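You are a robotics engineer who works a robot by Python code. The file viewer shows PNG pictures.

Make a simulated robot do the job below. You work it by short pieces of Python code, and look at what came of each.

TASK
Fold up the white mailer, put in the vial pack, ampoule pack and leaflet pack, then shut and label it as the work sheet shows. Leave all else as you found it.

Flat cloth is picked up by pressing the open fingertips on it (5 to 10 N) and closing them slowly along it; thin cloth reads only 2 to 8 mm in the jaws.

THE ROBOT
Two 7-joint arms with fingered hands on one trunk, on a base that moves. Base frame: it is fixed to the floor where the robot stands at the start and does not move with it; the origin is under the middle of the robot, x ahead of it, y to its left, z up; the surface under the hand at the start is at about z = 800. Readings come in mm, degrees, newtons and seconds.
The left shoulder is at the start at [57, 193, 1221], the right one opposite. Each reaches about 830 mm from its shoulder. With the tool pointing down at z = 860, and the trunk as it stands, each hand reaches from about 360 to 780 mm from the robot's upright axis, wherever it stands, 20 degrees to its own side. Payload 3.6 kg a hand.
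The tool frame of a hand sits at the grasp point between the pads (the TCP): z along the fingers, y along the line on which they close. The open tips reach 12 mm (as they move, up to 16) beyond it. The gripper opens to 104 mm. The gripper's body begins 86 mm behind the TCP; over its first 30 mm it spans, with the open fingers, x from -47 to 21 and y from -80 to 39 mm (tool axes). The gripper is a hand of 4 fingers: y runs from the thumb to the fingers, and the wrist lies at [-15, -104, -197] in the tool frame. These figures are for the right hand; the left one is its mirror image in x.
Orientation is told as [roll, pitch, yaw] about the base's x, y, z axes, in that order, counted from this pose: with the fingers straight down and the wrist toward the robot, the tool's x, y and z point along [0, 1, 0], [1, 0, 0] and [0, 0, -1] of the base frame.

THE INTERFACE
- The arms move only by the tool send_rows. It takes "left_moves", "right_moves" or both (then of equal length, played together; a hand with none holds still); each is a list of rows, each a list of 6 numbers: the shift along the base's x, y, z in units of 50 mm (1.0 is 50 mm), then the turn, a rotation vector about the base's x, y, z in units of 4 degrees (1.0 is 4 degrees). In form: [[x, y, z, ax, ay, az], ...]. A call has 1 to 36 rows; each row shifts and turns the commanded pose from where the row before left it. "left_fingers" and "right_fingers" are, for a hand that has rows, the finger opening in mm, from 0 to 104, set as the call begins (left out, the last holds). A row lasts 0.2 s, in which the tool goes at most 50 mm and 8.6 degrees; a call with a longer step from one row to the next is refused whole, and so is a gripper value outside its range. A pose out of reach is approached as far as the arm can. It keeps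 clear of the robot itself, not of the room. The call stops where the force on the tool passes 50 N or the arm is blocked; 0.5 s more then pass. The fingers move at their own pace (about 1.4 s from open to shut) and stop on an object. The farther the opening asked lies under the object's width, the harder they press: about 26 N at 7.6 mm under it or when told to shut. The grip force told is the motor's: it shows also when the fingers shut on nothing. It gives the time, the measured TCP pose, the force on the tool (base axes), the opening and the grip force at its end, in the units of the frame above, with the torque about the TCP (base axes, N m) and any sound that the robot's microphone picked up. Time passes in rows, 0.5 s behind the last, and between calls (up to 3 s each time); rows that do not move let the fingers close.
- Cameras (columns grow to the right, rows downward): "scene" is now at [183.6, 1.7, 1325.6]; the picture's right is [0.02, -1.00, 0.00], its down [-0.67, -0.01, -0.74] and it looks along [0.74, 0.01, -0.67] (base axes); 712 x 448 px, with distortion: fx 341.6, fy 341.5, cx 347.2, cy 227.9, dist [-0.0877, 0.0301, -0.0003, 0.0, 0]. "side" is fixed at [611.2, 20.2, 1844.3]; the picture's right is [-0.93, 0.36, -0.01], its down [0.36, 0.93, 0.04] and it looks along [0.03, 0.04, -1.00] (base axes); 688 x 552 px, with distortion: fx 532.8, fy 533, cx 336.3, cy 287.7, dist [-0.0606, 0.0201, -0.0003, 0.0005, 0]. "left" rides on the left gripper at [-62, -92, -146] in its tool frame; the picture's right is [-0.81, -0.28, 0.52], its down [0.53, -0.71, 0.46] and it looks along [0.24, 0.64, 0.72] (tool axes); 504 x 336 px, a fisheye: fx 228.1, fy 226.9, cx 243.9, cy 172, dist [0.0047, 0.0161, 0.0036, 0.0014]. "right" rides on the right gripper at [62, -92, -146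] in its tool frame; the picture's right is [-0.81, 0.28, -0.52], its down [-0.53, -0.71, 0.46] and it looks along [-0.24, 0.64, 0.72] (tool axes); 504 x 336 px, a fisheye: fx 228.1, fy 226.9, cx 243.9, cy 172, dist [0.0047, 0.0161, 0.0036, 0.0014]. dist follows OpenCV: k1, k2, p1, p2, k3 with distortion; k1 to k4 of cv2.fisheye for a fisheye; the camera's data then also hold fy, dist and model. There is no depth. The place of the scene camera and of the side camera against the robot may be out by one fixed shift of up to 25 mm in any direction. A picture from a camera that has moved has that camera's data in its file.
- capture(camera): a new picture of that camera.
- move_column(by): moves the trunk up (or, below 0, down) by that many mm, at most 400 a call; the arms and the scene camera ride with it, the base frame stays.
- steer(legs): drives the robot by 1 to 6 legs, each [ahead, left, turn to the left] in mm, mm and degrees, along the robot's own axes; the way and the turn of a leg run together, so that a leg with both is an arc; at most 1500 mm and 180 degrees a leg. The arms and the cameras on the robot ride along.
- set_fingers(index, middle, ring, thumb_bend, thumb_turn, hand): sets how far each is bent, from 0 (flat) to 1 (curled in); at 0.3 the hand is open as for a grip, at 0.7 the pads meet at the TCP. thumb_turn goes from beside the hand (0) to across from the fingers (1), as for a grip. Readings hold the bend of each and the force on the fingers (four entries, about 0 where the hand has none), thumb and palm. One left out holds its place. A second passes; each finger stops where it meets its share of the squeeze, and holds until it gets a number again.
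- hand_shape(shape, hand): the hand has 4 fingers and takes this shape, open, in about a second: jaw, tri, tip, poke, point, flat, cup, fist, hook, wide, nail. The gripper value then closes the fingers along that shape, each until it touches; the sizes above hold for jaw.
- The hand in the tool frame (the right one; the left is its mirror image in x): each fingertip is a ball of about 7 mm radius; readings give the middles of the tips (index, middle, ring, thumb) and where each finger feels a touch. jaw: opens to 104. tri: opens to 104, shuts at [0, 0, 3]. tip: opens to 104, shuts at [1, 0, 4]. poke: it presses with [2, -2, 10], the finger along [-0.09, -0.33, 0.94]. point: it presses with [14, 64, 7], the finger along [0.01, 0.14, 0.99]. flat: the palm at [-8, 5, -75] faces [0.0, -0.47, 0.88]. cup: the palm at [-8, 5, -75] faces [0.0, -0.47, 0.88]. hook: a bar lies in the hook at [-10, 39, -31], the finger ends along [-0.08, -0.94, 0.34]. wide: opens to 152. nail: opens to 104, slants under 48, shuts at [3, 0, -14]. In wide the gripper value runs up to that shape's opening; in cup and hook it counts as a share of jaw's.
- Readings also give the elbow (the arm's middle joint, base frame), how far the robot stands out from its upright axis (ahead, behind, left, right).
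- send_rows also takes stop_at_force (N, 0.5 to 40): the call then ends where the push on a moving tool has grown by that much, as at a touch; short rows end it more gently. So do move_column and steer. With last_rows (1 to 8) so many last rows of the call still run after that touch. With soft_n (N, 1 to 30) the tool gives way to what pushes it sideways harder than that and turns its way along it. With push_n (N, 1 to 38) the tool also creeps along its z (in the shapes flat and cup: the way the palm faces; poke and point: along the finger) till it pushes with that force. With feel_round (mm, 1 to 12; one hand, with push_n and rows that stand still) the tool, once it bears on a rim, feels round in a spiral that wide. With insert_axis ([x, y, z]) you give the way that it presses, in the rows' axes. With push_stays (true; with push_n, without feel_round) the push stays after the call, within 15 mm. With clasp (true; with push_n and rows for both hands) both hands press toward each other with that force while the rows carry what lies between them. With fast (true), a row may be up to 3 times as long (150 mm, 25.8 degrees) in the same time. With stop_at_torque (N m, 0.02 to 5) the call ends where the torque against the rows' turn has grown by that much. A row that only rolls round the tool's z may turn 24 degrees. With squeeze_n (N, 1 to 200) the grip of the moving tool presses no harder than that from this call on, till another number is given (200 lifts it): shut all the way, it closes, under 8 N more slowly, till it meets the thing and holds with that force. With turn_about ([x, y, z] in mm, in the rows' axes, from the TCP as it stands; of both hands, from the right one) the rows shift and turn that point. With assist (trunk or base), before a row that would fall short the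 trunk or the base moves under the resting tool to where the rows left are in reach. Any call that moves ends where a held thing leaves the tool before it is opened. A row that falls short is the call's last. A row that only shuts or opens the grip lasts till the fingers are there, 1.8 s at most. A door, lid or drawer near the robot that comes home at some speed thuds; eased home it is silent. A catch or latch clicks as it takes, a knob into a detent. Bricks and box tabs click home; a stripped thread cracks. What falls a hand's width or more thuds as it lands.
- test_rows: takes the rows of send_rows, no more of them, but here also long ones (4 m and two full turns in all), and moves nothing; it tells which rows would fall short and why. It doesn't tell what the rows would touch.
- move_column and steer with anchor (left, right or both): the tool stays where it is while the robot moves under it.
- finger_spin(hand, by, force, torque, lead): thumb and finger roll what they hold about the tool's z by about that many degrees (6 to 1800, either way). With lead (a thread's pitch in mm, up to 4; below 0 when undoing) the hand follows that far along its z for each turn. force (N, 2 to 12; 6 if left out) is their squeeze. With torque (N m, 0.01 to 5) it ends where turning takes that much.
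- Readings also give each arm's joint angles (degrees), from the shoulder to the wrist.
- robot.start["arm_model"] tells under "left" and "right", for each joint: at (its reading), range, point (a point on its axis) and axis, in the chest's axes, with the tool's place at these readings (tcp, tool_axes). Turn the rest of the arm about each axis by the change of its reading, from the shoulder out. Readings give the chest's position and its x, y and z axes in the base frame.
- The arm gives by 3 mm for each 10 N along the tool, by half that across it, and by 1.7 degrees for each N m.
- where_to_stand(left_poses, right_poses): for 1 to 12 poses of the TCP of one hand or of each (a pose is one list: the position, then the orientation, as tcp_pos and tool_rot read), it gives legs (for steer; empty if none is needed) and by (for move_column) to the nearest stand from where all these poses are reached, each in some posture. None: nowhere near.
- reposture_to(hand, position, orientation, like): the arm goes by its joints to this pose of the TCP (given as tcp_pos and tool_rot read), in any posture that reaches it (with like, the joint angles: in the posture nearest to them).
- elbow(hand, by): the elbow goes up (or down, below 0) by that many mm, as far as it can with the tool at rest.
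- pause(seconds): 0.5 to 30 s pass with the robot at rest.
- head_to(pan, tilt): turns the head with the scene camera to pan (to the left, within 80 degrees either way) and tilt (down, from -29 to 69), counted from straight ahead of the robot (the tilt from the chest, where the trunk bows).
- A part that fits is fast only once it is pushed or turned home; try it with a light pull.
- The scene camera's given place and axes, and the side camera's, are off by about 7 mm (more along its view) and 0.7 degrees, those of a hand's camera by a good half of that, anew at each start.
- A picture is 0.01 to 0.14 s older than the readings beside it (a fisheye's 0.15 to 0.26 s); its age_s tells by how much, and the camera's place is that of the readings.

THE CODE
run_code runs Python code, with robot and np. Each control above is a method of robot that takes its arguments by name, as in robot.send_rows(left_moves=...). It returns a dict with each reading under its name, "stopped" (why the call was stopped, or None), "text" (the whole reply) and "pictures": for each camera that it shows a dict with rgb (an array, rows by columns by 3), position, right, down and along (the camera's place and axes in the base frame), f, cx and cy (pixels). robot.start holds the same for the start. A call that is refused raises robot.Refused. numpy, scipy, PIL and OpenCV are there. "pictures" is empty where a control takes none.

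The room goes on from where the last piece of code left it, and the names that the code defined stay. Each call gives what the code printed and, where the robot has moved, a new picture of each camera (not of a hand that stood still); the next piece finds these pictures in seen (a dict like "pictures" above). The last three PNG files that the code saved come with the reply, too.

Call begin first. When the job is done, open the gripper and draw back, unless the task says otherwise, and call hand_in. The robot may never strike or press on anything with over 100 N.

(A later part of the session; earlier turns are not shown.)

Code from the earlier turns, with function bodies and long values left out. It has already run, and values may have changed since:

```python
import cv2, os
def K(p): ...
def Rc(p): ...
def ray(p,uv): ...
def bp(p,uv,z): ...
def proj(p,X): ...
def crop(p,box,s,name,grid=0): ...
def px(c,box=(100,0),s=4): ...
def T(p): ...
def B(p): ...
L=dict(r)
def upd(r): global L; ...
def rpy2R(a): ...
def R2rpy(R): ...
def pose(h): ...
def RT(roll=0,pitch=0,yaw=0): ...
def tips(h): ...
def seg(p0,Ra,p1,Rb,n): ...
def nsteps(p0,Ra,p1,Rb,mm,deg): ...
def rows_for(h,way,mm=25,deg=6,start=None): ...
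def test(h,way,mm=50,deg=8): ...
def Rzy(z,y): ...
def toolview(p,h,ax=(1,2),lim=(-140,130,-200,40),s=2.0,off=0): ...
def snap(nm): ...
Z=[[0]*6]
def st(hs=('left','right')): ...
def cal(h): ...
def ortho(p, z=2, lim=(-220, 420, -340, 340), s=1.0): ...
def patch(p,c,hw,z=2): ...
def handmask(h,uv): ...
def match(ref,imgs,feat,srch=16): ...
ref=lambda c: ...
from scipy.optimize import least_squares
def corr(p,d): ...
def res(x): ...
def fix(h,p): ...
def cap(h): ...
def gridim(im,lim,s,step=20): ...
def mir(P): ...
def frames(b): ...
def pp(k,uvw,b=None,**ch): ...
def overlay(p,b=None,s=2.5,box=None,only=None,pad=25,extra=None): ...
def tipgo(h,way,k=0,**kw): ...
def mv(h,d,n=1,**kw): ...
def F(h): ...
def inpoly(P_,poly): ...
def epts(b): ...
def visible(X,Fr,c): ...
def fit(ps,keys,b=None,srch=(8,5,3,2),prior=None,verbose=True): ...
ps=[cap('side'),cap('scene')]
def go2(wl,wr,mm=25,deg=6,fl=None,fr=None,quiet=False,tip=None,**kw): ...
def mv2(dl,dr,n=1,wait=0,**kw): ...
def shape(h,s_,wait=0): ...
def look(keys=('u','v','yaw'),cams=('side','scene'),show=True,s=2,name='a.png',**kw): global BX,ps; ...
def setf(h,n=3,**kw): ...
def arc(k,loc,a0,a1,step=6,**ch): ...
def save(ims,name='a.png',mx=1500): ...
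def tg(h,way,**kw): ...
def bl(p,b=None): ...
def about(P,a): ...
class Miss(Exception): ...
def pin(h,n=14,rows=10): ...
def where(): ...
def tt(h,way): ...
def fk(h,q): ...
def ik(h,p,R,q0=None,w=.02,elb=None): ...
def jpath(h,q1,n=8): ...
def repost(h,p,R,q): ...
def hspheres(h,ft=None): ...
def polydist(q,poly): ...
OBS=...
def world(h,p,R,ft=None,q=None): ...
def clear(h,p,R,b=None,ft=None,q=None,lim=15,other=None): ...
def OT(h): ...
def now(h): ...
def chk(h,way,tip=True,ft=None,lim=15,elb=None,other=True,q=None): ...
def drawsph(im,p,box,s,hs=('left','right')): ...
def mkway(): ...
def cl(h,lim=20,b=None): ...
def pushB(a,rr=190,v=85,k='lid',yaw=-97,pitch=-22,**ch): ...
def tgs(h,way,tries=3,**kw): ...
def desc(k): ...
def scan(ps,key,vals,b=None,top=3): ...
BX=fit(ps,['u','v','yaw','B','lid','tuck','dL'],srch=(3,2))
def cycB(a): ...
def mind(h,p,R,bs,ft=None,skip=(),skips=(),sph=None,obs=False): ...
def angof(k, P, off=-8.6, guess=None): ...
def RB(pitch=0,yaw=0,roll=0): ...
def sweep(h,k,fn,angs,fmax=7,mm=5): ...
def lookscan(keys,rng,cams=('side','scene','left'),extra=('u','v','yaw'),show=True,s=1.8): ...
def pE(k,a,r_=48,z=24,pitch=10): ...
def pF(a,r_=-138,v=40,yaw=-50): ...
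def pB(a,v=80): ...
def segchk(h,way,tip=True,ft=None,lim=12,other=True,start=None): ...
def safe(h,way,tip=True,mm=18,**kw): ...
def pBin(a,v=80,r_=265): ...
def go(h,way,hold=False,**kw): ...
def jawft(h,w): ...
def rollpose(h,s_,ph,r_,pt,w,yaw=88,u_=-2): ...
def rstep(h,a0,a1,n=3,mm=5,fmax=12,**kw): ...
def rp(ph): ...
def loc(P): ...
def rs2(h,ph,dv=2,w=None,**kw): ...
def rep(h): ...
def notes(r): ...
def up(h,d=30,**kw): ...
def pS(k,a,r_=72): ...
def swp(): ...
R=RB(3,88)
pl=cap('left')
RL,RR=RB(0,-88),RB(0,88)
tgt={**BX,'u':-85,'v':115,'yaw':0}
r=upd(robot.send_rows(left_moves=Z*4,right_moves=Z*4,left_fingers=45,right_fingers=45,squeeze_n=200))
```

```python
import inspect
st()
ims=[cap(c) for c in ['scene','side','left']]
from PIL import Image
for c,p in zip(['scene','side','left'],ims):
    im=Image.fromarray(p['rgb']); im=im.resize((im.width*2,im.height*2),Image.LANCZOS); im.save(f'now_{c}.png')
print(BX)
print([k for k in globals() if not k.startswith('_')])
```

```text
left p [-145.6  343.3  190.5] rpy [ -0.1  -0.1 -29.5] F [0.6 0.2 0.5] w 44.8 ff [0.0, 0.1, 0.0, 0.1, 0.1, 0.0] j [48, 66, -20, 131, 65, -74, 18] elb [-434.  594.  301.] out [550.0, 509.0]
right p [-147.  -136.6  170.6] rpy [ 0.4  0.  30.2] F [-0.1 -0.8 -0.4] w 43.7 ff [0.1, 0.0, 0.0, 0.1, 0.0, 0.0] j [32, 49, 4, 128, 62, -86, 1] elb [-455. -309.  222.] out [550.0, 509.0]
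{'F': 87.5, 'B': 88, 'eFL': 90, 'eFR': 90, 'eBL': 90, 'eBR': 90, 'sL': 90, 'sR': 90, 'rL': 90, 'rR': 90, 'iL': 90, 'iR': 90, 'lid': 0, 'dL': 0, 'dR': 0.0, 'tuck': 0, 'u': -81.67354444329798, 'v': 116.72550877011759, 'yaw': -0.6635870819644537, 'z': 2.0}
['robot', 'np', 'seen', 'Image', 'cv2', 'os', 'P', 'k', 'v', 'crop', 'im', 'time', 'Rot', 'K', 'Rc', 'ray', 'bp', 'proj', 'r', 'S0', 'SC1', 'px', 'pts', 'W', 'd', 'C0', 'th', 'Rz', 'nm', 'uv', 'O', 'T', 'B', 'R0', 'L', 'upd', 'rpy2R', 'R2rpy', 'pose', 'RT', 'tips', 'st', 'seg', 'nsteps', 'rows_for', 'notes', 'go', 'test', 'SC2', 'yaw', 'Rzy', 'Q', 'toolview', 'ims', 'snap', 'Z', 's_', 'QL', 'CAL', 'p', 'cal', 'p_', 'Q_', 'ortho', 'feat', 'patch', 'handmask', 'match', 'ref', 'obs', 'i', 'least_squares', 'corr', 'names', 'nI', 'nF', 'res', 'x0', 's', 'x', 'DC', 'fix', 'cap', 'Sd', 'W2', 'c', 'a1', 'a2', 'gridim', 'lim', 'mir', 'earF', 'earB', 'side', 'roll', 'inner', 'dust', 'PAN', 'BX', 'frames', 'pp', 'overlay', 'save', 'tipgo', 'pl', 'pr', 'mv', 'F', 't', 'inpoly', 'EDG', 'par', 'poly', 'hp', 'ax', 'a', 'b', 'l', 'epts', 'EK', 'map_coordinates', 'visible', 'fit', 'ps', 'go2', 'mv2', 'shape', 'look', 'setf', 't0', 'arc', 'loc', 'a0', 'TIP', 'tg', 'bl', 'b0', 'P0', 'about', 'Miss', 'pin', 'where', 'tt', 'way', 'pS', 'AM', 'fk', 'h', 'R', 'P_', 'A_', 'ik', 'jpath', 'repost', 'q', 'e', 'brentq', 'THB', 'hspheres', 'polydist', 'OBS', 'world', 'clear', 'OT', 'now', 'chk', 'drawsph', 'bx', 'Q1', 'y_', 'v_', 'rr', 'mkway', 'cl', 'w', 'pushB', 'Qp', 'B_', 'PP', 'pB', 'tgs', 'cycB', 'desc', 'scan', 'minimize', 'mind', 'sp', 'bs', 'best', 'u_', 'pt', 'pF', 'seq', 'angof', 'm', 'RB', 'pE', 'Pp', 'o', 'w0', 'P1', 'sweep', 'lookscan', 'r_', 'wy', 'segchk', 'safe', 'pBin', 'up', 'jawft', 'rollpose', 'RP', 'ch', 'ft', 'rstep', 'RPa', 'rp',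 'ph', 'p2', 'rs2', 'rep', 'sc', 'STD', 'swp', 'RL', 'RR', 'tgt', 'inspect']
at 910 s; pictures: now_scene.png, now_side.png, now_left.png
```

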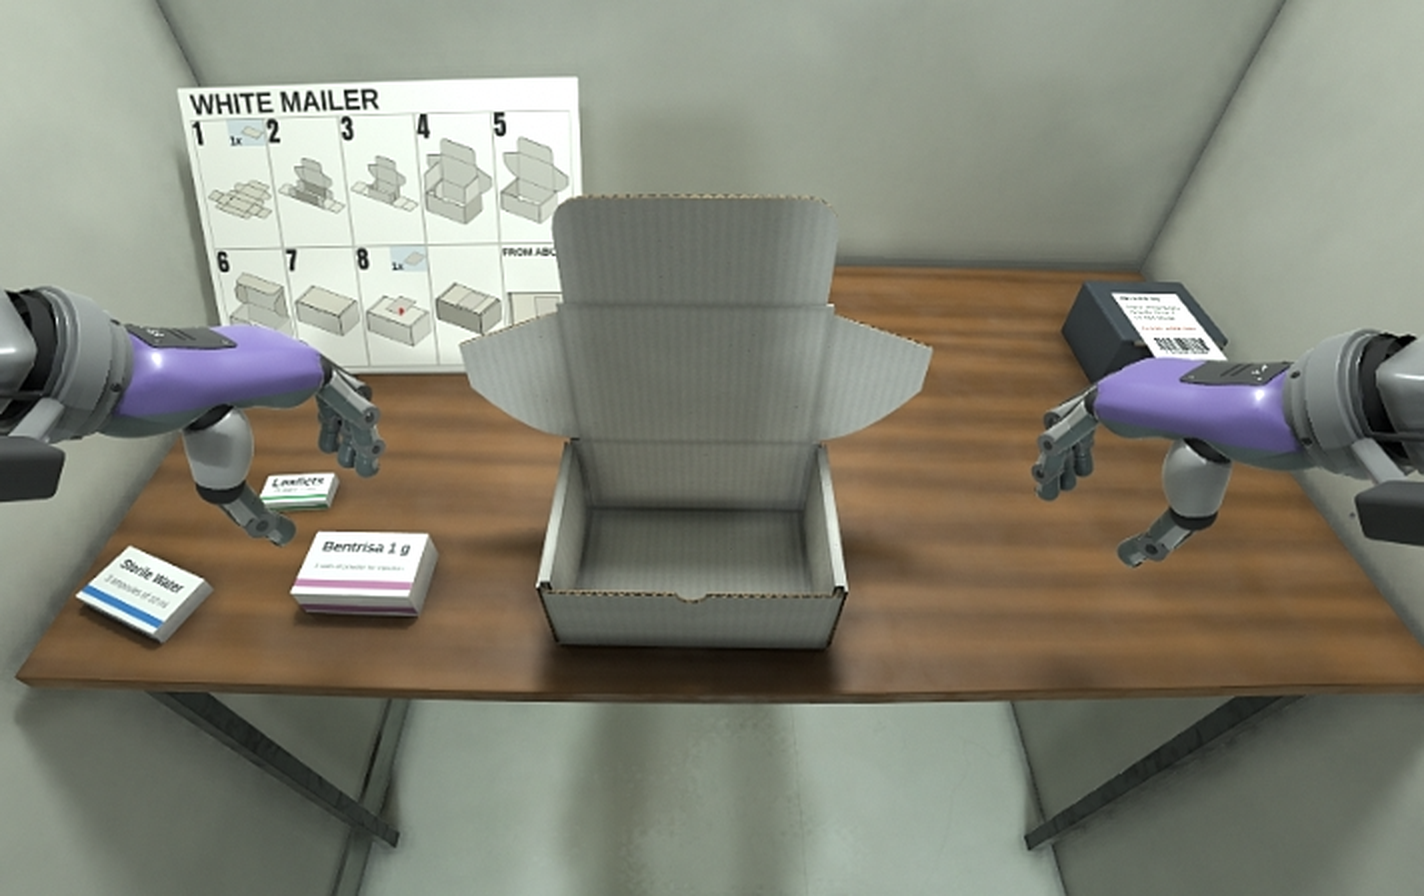

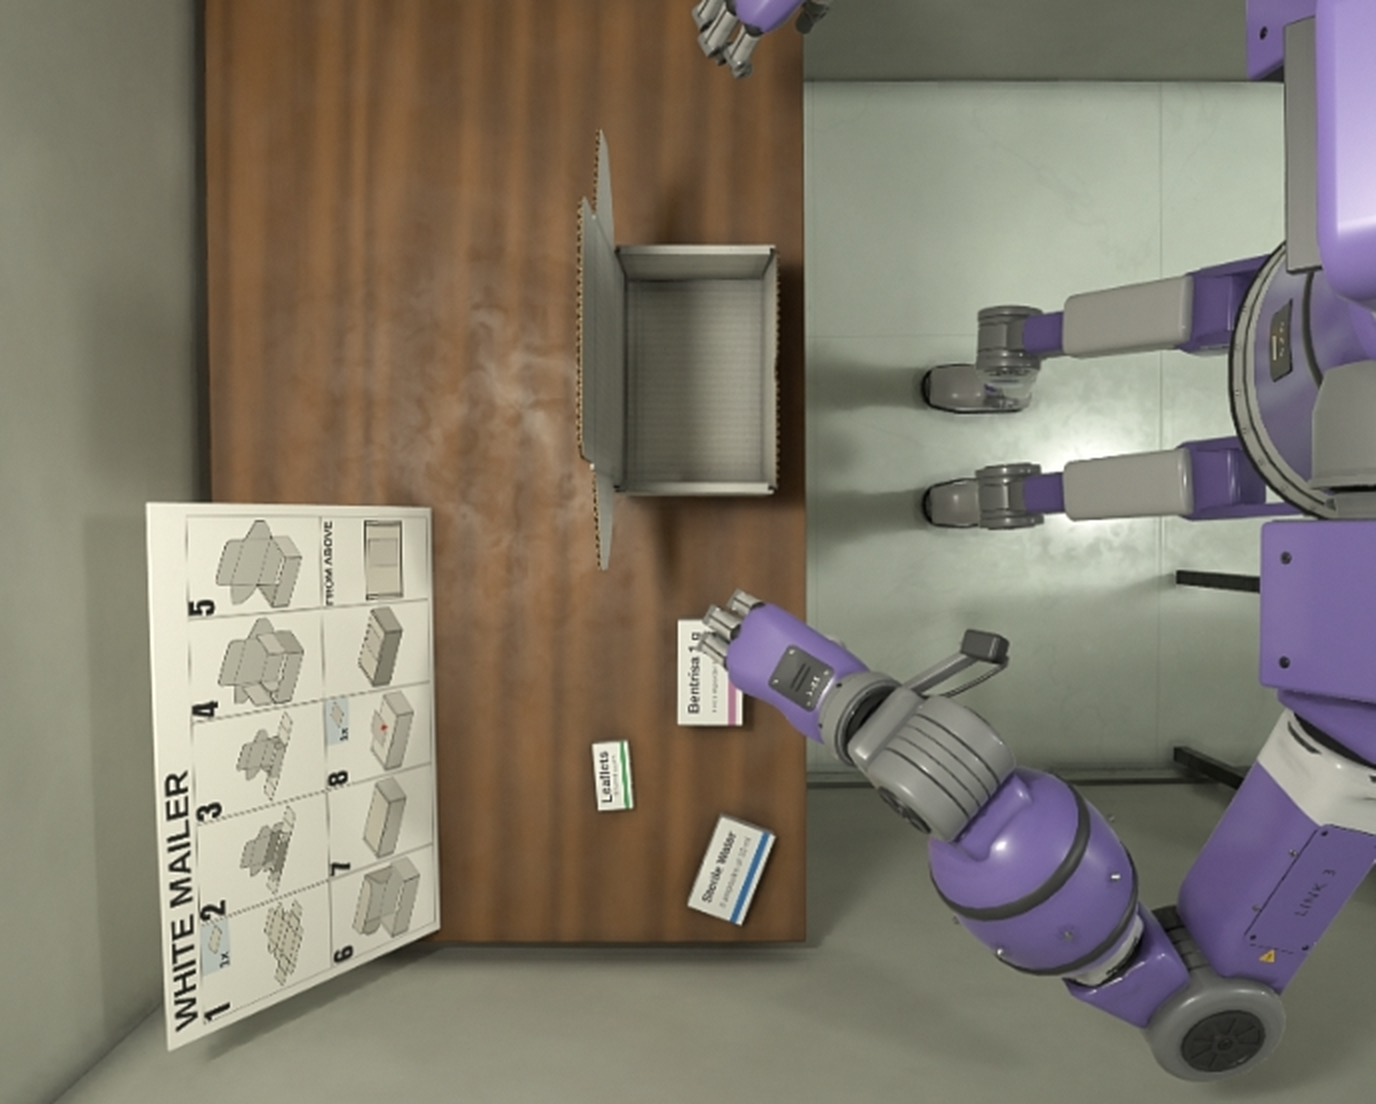

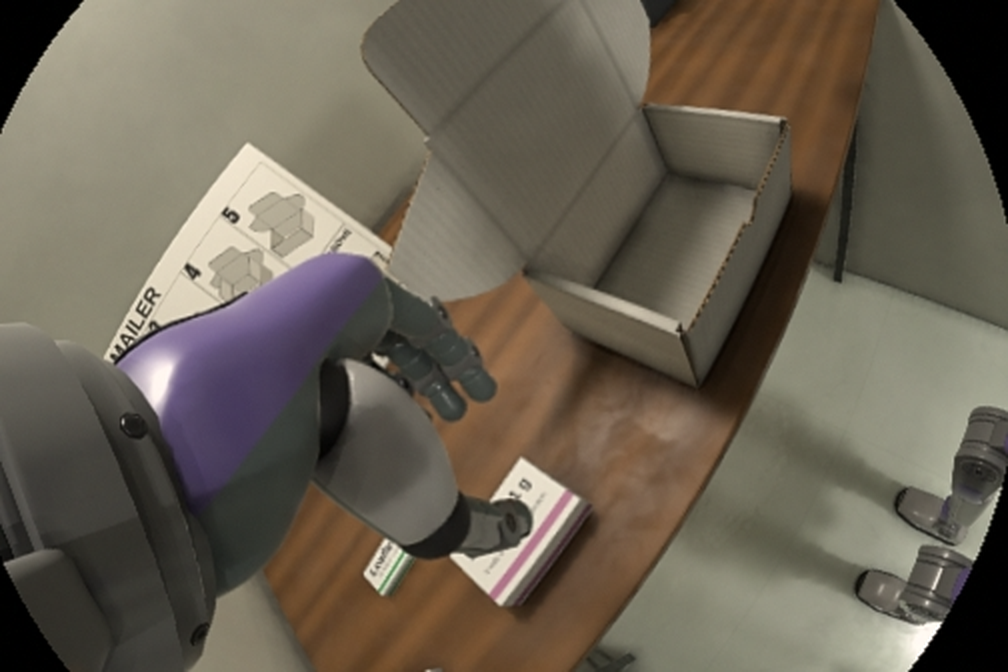

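```python
pSc,pSd,pL=ims
crop(pSc,(30,225,230,330),7,'a.png',10)
crop(pSd,(285,295,400,470),7,'b.png',10)
```

```text
at 910 s; pictures: a.png, b.png
```

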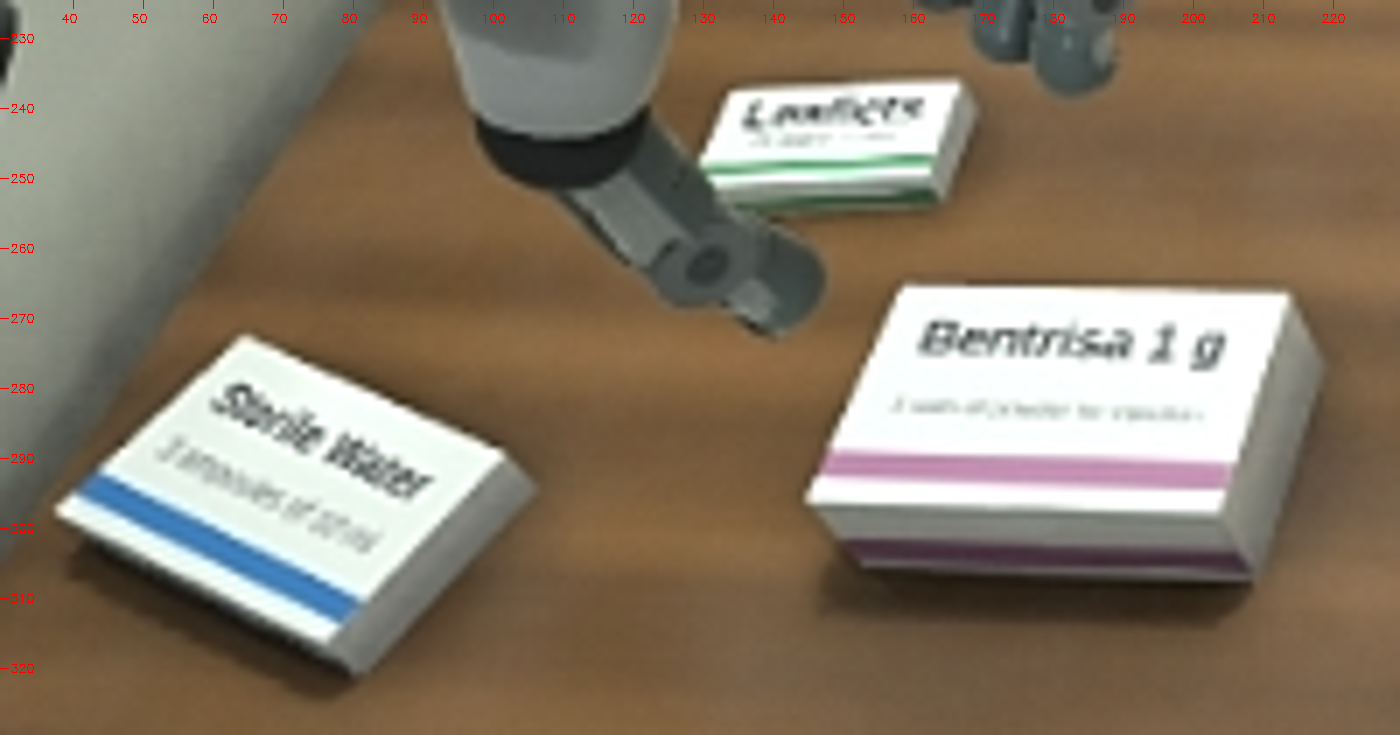

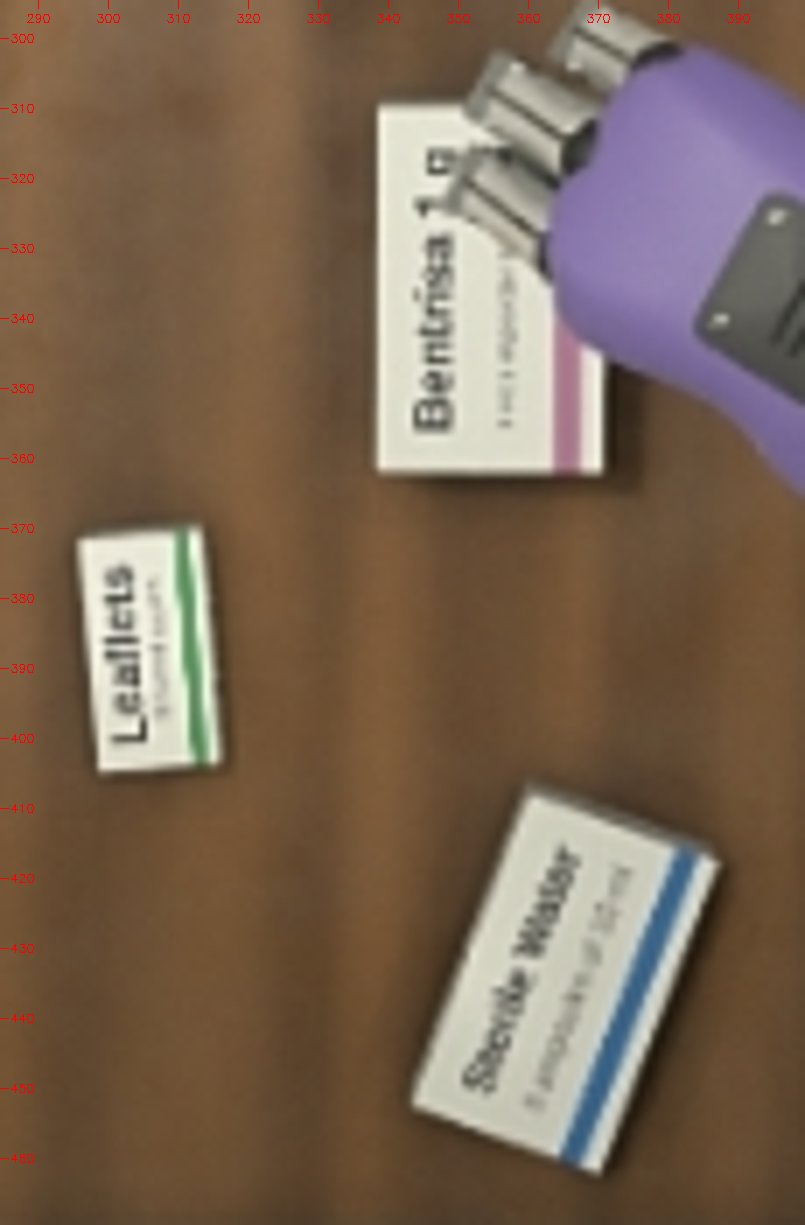

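```python
def sc_(x,y): return (30+x/7-.5,225+y/7-.5)
# corners: (su,sv,top)
PK={}
obsP={'vial':[(pSc,(1,1,1),sc_(903,285)),(pSc,(1,-1,1),sc_(1291,293)),(pSc,(-1,-1,1),sc_(1220,514)),(pSc,(-1,1,1),sc_(805,499)),(pSc,(1,-1,0),sc_(1325,362)),(pSc,(-1,-1,0),sc_(1252,581)),(pSc,(-1,1,0),sc_(862,568)),
  (pSd,(1,-1,1),(338.5,309.5)),(pSd,(-1,-1,1),(371,309.5)),(pSd,(-1,1,1),(370.8,362.2)),(pSd,(1,1,1),(338.3,362))],
 'amp':[(pSc,(1,1,1),sc_(245,334)),(pSc,(1,-1,1),sc_(503,451)),(pSc,(-1,-1,1),sc_(327,642)),(pSc,(-1,1,1),sc_(54,511)),(pSc,(1,-1,0),sc_(539,487)),(pSc,(-1,-1,0),sc_(357,678)),
  (pSd,(1,-1,1),(359.8,407.3)),(pSd,(-1,-1,1),(387.5,417.7)),(pSd,(-1,1,1),(370.3,462.4)),(pSd,(1,1,1),(343,452))],
 'leaf':[(pSc,(1,1,1),sc_(729,89)),(pSc,(1,-1,1),sc_(959,80)),(pSc,(-1,-1,1),sc_(926,176)),(pSc,(1,-1,0),sc_(979,112)),(pSc,(-1,-1,0),sc_(941,205)),
  (pSd,(1,-1,1),(295.5,371.3)),(pSd,(-1,-1,1),(313.3,369.6)),(pSd,(-1,1,1),(316.3,403.5)),(pSd,(1,1,1),(298.5,405))]}
def corner(x,s):
    u,v,yw,a,b,hh=x; c,s_=np.cos(np.radians(yw)),np.sin(np.radians(yw)); du,dv=s[0]*a/2,s[1]*b/2
    return np.array([u+c*du-s_*dv,v+s_*du+c*dv,hh*s[2]])
for k,x0 in (('vial',[-105,405,0,62,100,45]),('amp',[-125,600,-20,50,94,25]),('leaf',[-5,507,3,35,65,18])):
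    f=lambda x:np.concatenate([proj(p,B(corner(x,s)[None]))[0]-uv for p,s,uv in obsP[k]])
    s=least_squares(f,x0); PK[k]=s.x; print(k,s.x.round(1),np.abs(s.fun).max().round(2),s.fun.round(1))
    for nm,cam in (('scene',pSc),):
        f2=lambda x:np.concatenate([proj(p,B(corner(x,s)[None]))[0]-uv for p,s,uv in obsP[k] if p is cam])
        print('   ',nm,least_squares(f2,x0).x.round(1))
def cuboid(x):
    E=[]
    sq=[(1,1),(1,-1),(-1,-1),(-1,1)]
    for i in range(4):
        a,b=sq[i],sq[(i+1)%4]
        for e in (((*a,1),(*b,1)),((*a,0),(*b,0)),((*a,0),(*a,1))): E.append(np.linspace(corner(x,e[0]),corner(x,e[1]),12))
    return np.vstack(E)
save([overlay(pL,s=4,box=(160,200,320,336),extra=np.vstack([cuboid(x) for x in PK.values()]))],'a.png')
```

```text
vial [-95.1 397.5  -0.8  62.4 100.6  31.2] 0.99 [-0.1 -0.1 -0.2  0.1 -0.4  0.1 -0.   0.3  0.1  0.3  1.  -0.  -0.  -0.1
 -0.2  0.2  0.   0.3 -0.2 -0.1 -0.2 -0.1]
    scene [-94.7 397.8  -0.8  62.7 100.4  30.7]
amp [-114.9  595.8  -20.8   56.8   95.    16.6] 0.85 [ 0.2  0.   0.5  0.2 -0.8  0.4 -0.   0.1  0.3  0.   0.9 -0.1  0.2  0.7
 -0.3  0.2 -0.2 -0.2  0.1  0.4]
    scene [-114.4  596.9  -20.8   56.4   95.3   15.7]
leaf [  0.1 501.2   4.   34.6  66.5  13.4] 0.69 [ 0.2  0.2  0.3 -0.2 -0.  -0.   0.1 -0.4  0.6  0.2  0.3  0.3  0.2  0.7
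 -0.1  0.2  0.2  0. ]
    scene [  0.5 502.    3.1  33.7  67.   13.2]
at 910 s; pictures: a.png
```

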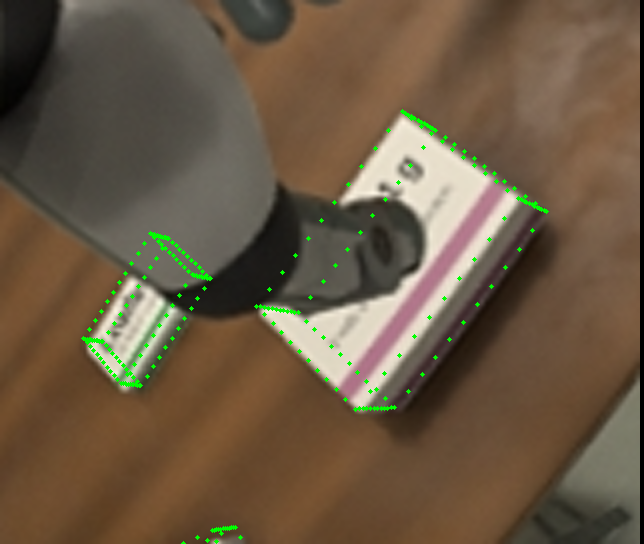

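```python
for k in ('vial','amp','leaf'):
    C=cuboid(PK[k]); OBS[k]=(tuple(C.min(0).round()),tuple(C.max(0).round()))
h='left'
Rv=RT(0,0,PK['vial'][2])
safe(h,[((-110,390,150),Rv),((-95,395,100),Rv)],tip=False,f=84)
upd(robot.pause(seconds=.5)); print(L['left_fingertips'])
ft=np.array(L['left_fingertips'])
FT={84:ft.copy()}
for u in (-5,0,3,6,10):
    print(u,clear(h,bl((u,0,24)),RB(0,0),ft=jawft(h,72),lim=25))
chk(h,[(bl((3,0,150)),RB()),(bl((3,0,25)),RB())],tip=False,ft=jawft(h,72))
```

```text
left p [-95.2 397.  101.4] rpy [ 0.2  0.5 -1. ] F [ 1.  -0.3  0.7] w 84.5 ff [0.0, 0.1, 0.0, 0.1, 0.0, 0.0] j [41, 58, -25, 120, 38, -72, 39] elb [-435.  572.  253.] out [529.0, 509.0]
[[-5.5, 49.0, 4.1], [10.4, 49.5, 4.2], [27.4, 49.3, -0.5], [-0.4, -50.5, 3.3]]
-5 B:mid2=7 base:midT=11 F:thT=14 table:midT=15 lid:mid1=18
0 B:mid2=2 base:midT=11 lid:mid1=14 table:midT=15 F:thT=19
3 B:mid2=-1 lid:mid1=11 base:midT=11 table:midT=15 F:thT=22
6 B:mid2=-4 lid:mid1=9 base:midT=11 table:midT=15
10 B:mid2=-8 lid:mid1=5 base:midT=11 table:midT=15
[-79. 117. 152.]   lid:mid2=3
[-79. 117.  27.]   B:mid2=-1 lid:mid1=11 base:midT=12
at 913 s; pictures: scene, left, side
```

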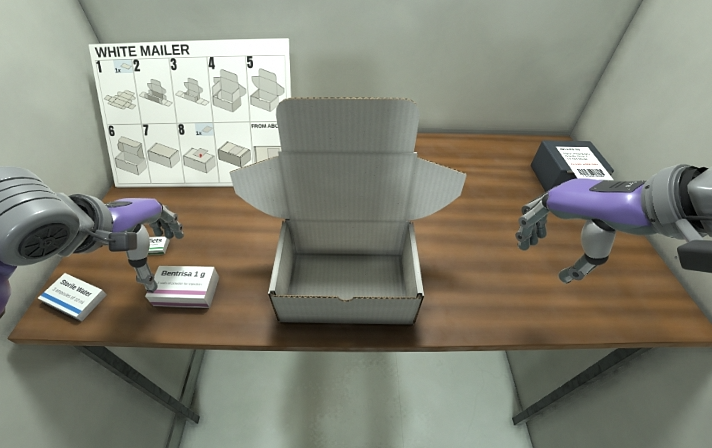

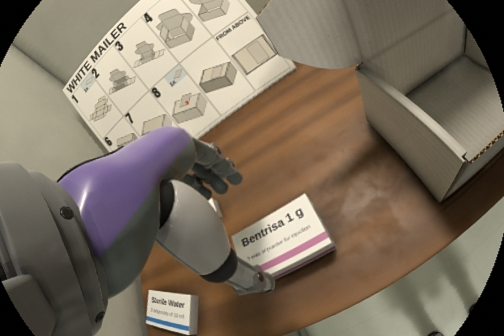

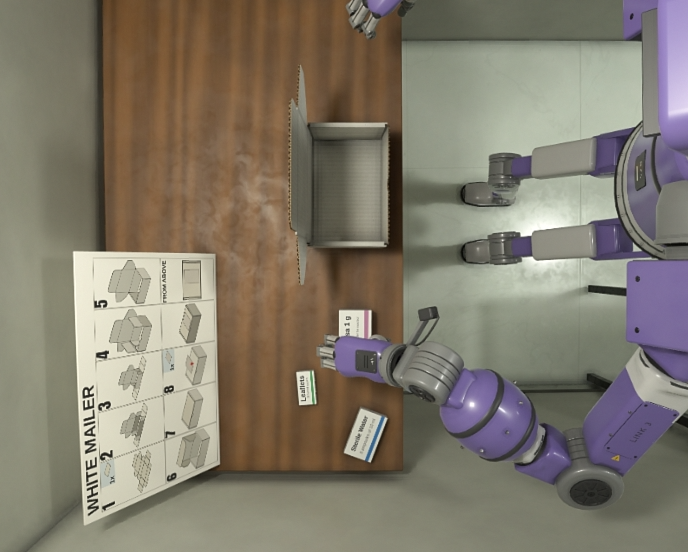

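```python
pL=cap('left'); i1=overlay(pL,s=3,box=(130,130,380,336),extra=np.vstack([cuboid(x) for x in PK.values()]))
x=PK['vial']
go(h,[((x[0]+.5,x[1]-4,50),Rv)],mm=15,quiet=True)
go(h,[((x[0]+.5,x[1]-4,22),Rv)],mm=5,stop_at_force=4)
pL=cap('left'); i2=overlay(pL,s=3,box=(130,130,380,336),extra=np.vstack([cuboid(x) for x in PK.values()]))
save([i1,i2],'a.png'); print(tips(h))
```

```text
left p [-97.1 395.5  20.3] rpy [-0.2 -0.1 -0.4] F [-1.  -0.6 -0.1] w 84.5 ff [0.0, 0.0, 0.0, 0.0, 0.0, 0.0] j [34, 53, -28, 112, 29, -62, 39] elb [-452.  551.  224.] out [512.0, 509.0]
[[ -48.1  389.7   16.3]
 [ -47.5  405.6   16.2]
 [ -47.6  422.6   20.8]
 [-147.6  395.5   16.9]]
at 916 s; pictures: scene, left, side, a.png
```

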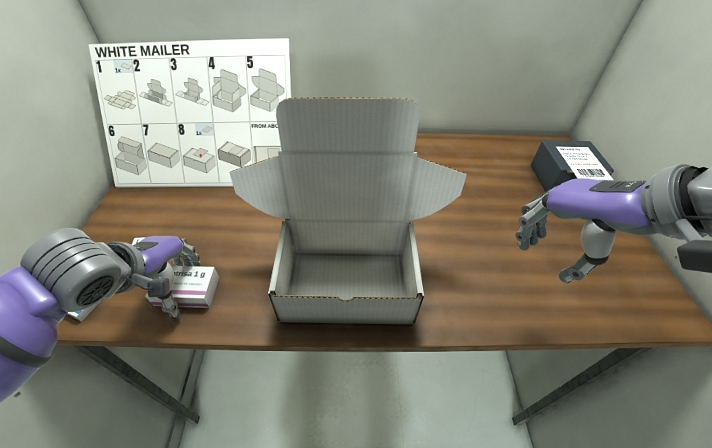

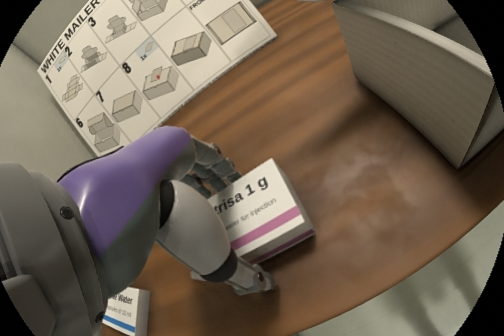

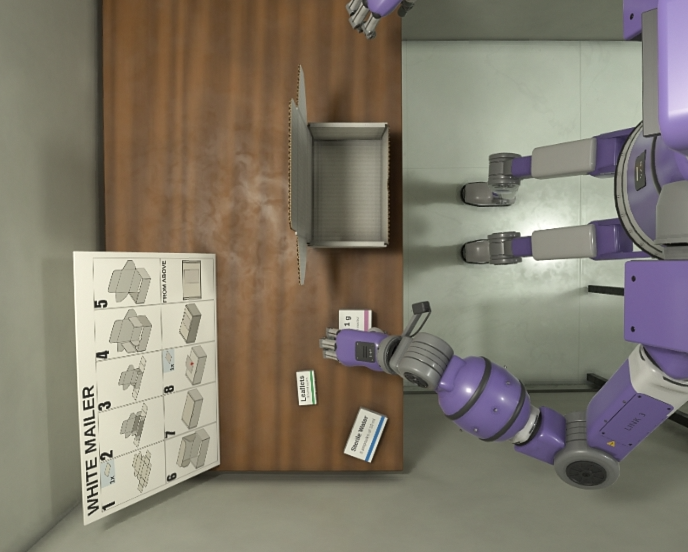

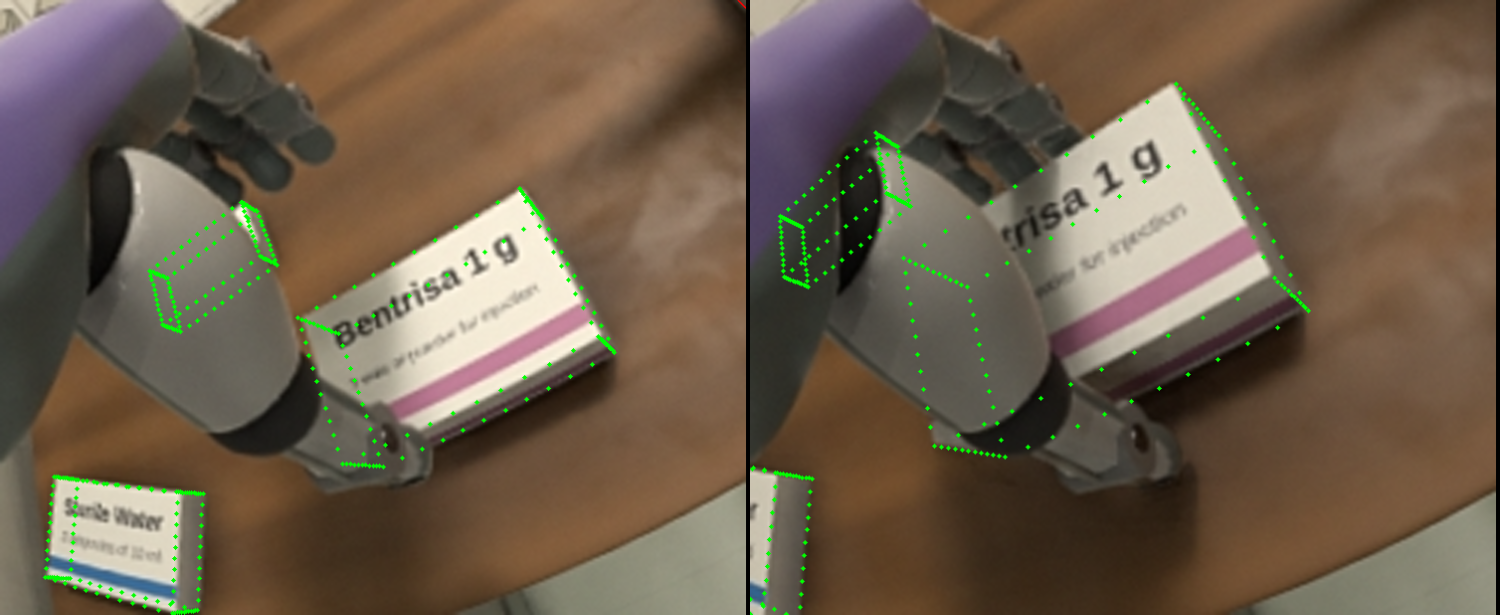

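```python
mv(h,(2.5,0,0),1)
r=upd(robot.send_rows(left_moves=Z*7,left_fingers=0,squeeze_n=10)); notes(r); st(h); print(tips(h)); print(L['left_fingertips'])
Pg,Rg=pose(h)
mv(h,(0,0,12),3); mv(h,(0,0,40),3); r=upd(robot.pause(seconds=1)); st(h)
print(r['text'])
```

```text
left p [-93.1 393.6  22. ] rpy [-0.2  0.  -0.3] F [0.4 0.8 0.4] w 56.9 ff [5.0, 2.9, 1.6, 0.0, 9.6, 0.0] j [35, 52, -28, 112, 29, -62, 39] elb [-451.  556.  224.] out [511.0, 509.0]
[[ -60.2  387.4   18.2]
 [ -60.1  404.6   18. ]
 [ -60.   420.5   22. ]
 [-132.1  392.8   18.7]]
[[-6.0, 33.0, 3.8], [11.2, 33.0, 4.0], [27.0, 33.0, -0.1], [-1.1, -39.0, 3.3]]
left p [-94.4 394.3  72.9] rpy [-0.2  0.  -0.3] F [-0.5  0.8 -1.3] w 54.4 ff [5.0, 2.9, 1.6, 0.0, 9.6, 0.1] j [39, 56, -26, 118, 35, -69, 40] elb [-440.  566.  244.] out [524.0, 509.0]
clock: 921.7
left_tcp_pos: [631.5, 150.5, 872.9]
left_tool_rot: [-0.2, 0.0, -21.5]
left_contact_force: [-0.2, 0.9, -1.3]
left_mean force: [0.21, -0.04, -0.79]
left_torque: [-0.01, 0.0, 0.02]
left_gripper_width: 54.4
left_grip_force: 9.7
left_shape: jaw
left_bend: [0.5, 0.5, 0.5, 0.49, 1.0]
left_finger forces: [5.0, 2.9, 1.6, 0.0, 9.6, 0.1]
left_fingertips: [[-6.0, 33.0, 3.8], [11.2, 33.0, 4.0], [27.0, 33.0, -0.1], [-0.2, -39.1, 2.7]]
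left_touch: [[-5.8, 27.7, 4.5], [11.7, 27.5, 4.0], [26.8, 28.2, 0.8], [-0.3, -33.7, 2.7]]
left_joint angles: [38.8, 56.3, -26.4, 118.0, 34.6, -68.7, 40.1]
left_elbow: [371.3, 435.3, 1043.5]
right_tcp_pos: [390.9, -325.5, 970.7]
right_tool_rot: [0.3, 0.1, 9.1]
right_contact_force: [0.7, -0.1, -0.7]
right_mean force: [0.08, -0.05, -0.11]
right_torque: [0.0, 0.01, 0.01]
right_gripper_width: 43.7
right_grip_force: 0.3
right_shape: jaw
right_bend: [0.52, 0.53, 0.53, 0.53, 1.0]
right_finger forces: [0.1, 0.1, 0.0, 0.0, 0.1, 0.1]
right_fingertips: [[5.3, 30.4, 3.7], [-11.0, 28.9, 3.7], [-25.7, 29.7, -0.2], [0.1, -30.4, 3.6]]
right_joint angles: [31.8, 49.5, 4.0, 128.1, 61.9, -86.2, 1.1]
right_elbow: [41.8, -375.8, 1022.0]
trunk travel left (down, up): [-446.0, 90.0]
robot x, y, heading: [82.4, 67.8, -21.0]
stands out: [545.0, 260.0, 524.0, 509.0]
chest position: [126.5, 53.2, 1223.5]
chest axes: [[0.8548, -0.3278, -0.4023], [0.3581, 0.9337, 0.0], [0.3756, -0.144, 0.9155]]
head pan, tilt: [0.1, 48.0]
stops so far: 1
at 922 s; pictures: scene, left, side
```

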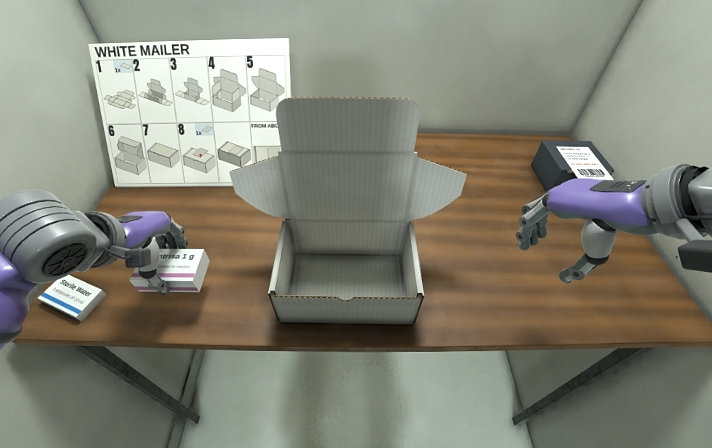

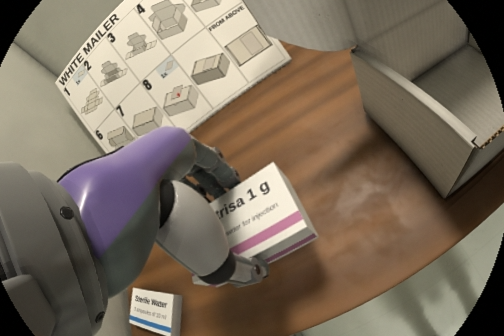

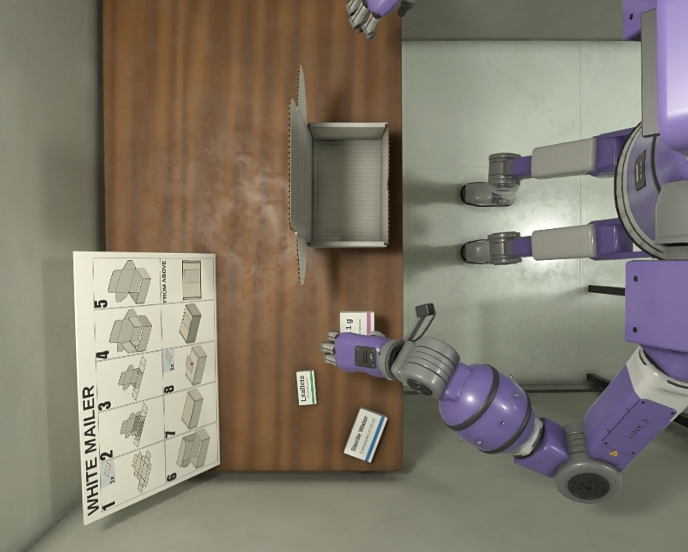

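```python
del OBS['vial']
way=[((-100,394,138),RB()),(bl((-15,-4,138)),RB()),(bl((-2,-4,110)),RB())]
chk(h,way,tip=False)
safe(h,way,tip=False,mm=18,hold=True)
look(keys=(),cams=('side','scene','left'),s=2)
```

```text
[-100  394  138]   
[-97. 113. 140.]   
[-84. 113. 112.]   lid:mid2=12
 seg 2 lid:mid2=12@1.0
  >> heard: thud
  >> stopped in row 9 (left hand): the held thing left the tool; the commanded pose is now the measured one
left p [-98.6 338.2 138.6] rpy [ 0.2 -0.1 -1. ] F [0.  0.2 0.1] w 30.1 ff [0.1, 0.1, 0.1, 0.1, 0.0, 0.0] j [50, 50, -30, 126, 35, -87, 44] elb [-397.  545.  238.] out [501.0, 509.0]
STOPPED stopped in row 9 (left hand): the held thing left the tool; the commanded pose is now the measured one
left p [-98.6 338.2 138.6] rpy [ 0.2 -0.1 -1. ] F [0.  0.2 0.1] w 30.1 ff [0.1, 0.1, 0.1, 0.1, 0.0, 0.0] j [50, 50, -30, 126, 35, -87, 44] elb [-397.  545.  238.] out [501.0, 509.0]
STOPPED stopped in row 9 (left hand): the held thing left the tool; the commanded pose is now the measured one
Traceback (most recent call last):
  File "code106", line 5, in <module>
    safe(h,way,tip=False,mm=18,hold=True)
    ~~~~^^^^^^^^^^^^^^^^^^^^^^^^^^^^^^^^^
  File "code76", line 18, in safe
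    return (tgs if tip else go)(h,[w[:2] for w in way],mm=mm,**kw)
           ~~~~~~~~~~~~~~~~~~~~^^^^^^^^^^^^^^^^^^^^^^^^^^^^^^^^^^^
  File "code79", line 8, in go
    try: return _go1(h,wy,**kw)
                ~~~~^^^^^^^^^^^
  File "code29", line 11, in go
    if e>tol or a>4 or r['stopped']: st(h); raise Miss(f'{h} missed by {e:.1f} mm {a:.1f} deg {r["stopped"]}')
                                            ^^^^^^^^^^^^^^^^^^^^^^^^^^^^^^^^^^^^^^^^^^^^^^^^^^^^^^^^^^^^^^^^^^
Miss: left missed by 227.5 mm 0.4 deg stopped in row 9 (left hand): the held thing left the tool; the commanded pose is now the measured one
at 924 s; pictures: scene, left, side
```

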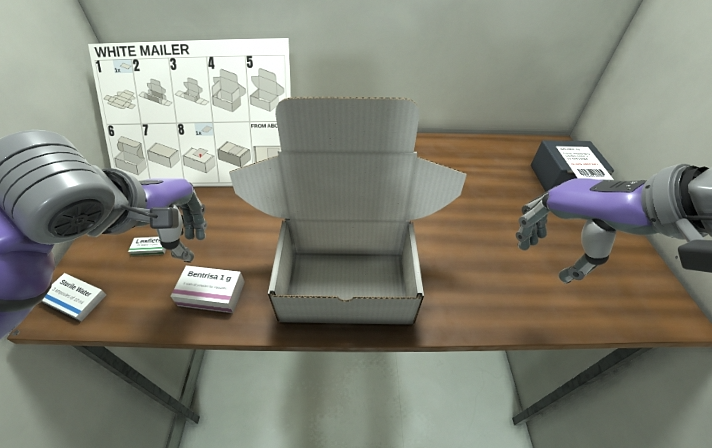

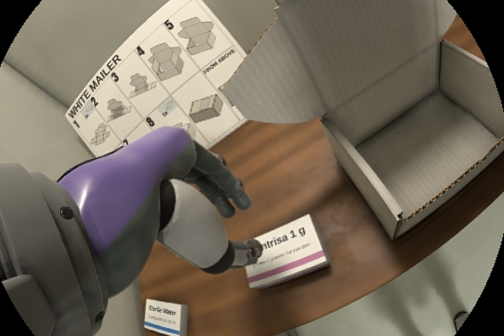

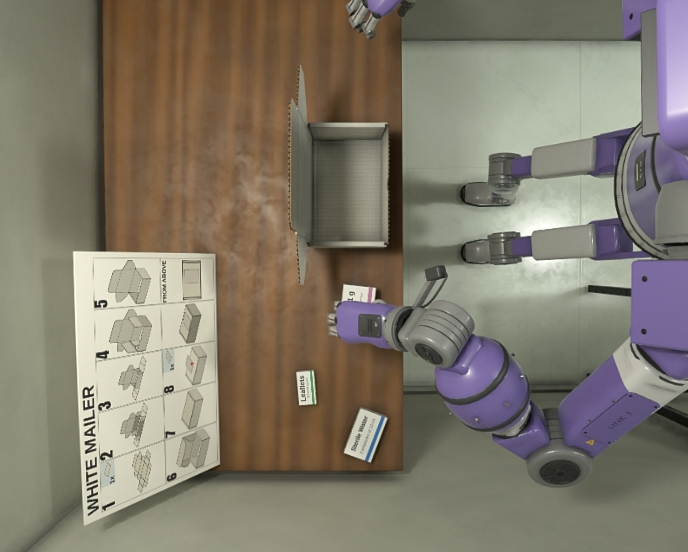

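```python
print(L['text'] if 'text' in L else '')
pSc,pSd,pL=[cap(c) for c in ('scene','side','left')]
crop(pSc,(150,245,270,330),9,'a.png',10)
crop(pL,(220,190,350,310),8,'b.png',10)
```

```text
clock: 923.8
left_tcp_pos: [607.3, 99.7, 938.6]
left_tool_rot: [0.2, -0.1, -22.2]
left_contact_force: [0.1, 0.2, 0.1]
left_torque: [0.0, 0.04, -0.01]
left_gripper_width: 30.1
left_grip_force: 0.1
left_shape: jaw
left_bend: [0.6, 0.59, 0.57, 0.58, 1.0]
left_finger forces: [0.1, 0.1, 0.1, 0.1, 0.0, 0.0]
left_fingertips: [[-5.9, 21.8, 4.2], [11.2, 21.8, 3.6], [27.0, 25.3, -0.2], [0.3, -21.3, 2.4]]
left_joint angles: [50.3, 50.2, -29.6, 126.5, 35.0, -86.7, 44.3]
left_elbow: [403.8, 400.0, 1038.4]
right_tcp_pos: [390.8, -325.1, 970.9]
right_tool_rot: [0.3, 0.1, 9.1]
right_contact_force: [-0.3, 0.5, 0.3]
right_torque: [0.01, 0.01, -0.01]
right_gripper_width: 43.7
right_grip_force: 0.1
right_shape: jaw
right_bend: [0.52, 0.53, 0.53, 0.53, 1.0]
right_finger forces: [0.0, 0.0, 0.0, 0.0, 0.0, 0.0]
right_fingertips: [[5.3, 30.4, 3.7], [-11.0, 28.9, 3.7], [-25.7, 29.7, -0.2], [0.1, -30.4, 3.6]]
right_joint angles: [31.8, 49.5, 4.0, 128.1, 61.9, -86.2, 1.1]
right_elbow: [41.8, -375.8, 1022.0]
left joints allow a turn about the tool's z of: [220.0, -40.0]
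trunk travel left (down, up): [-446.0, 90.0]
robot x, y, heading: [82.3, 67.9, -21.0]
stands out: [532.0, 260.0, 501.0, 509.0]
chest position: [126.3, 53.6, 1223.5]
chest axes: [[0.8549, -0.328, -0.4021], [0.3581, 0.9337, -0.0003], [0.3755, -0.1437, 0.9156]]
head pan, tilt: [0.1, 48.0]
heard: thud
stops so far: 1
stopped in row 9 (left hand): the held thing left the tool; the commanded pose is now the measured one
at 925 s; pictures: a.png, b.png
```

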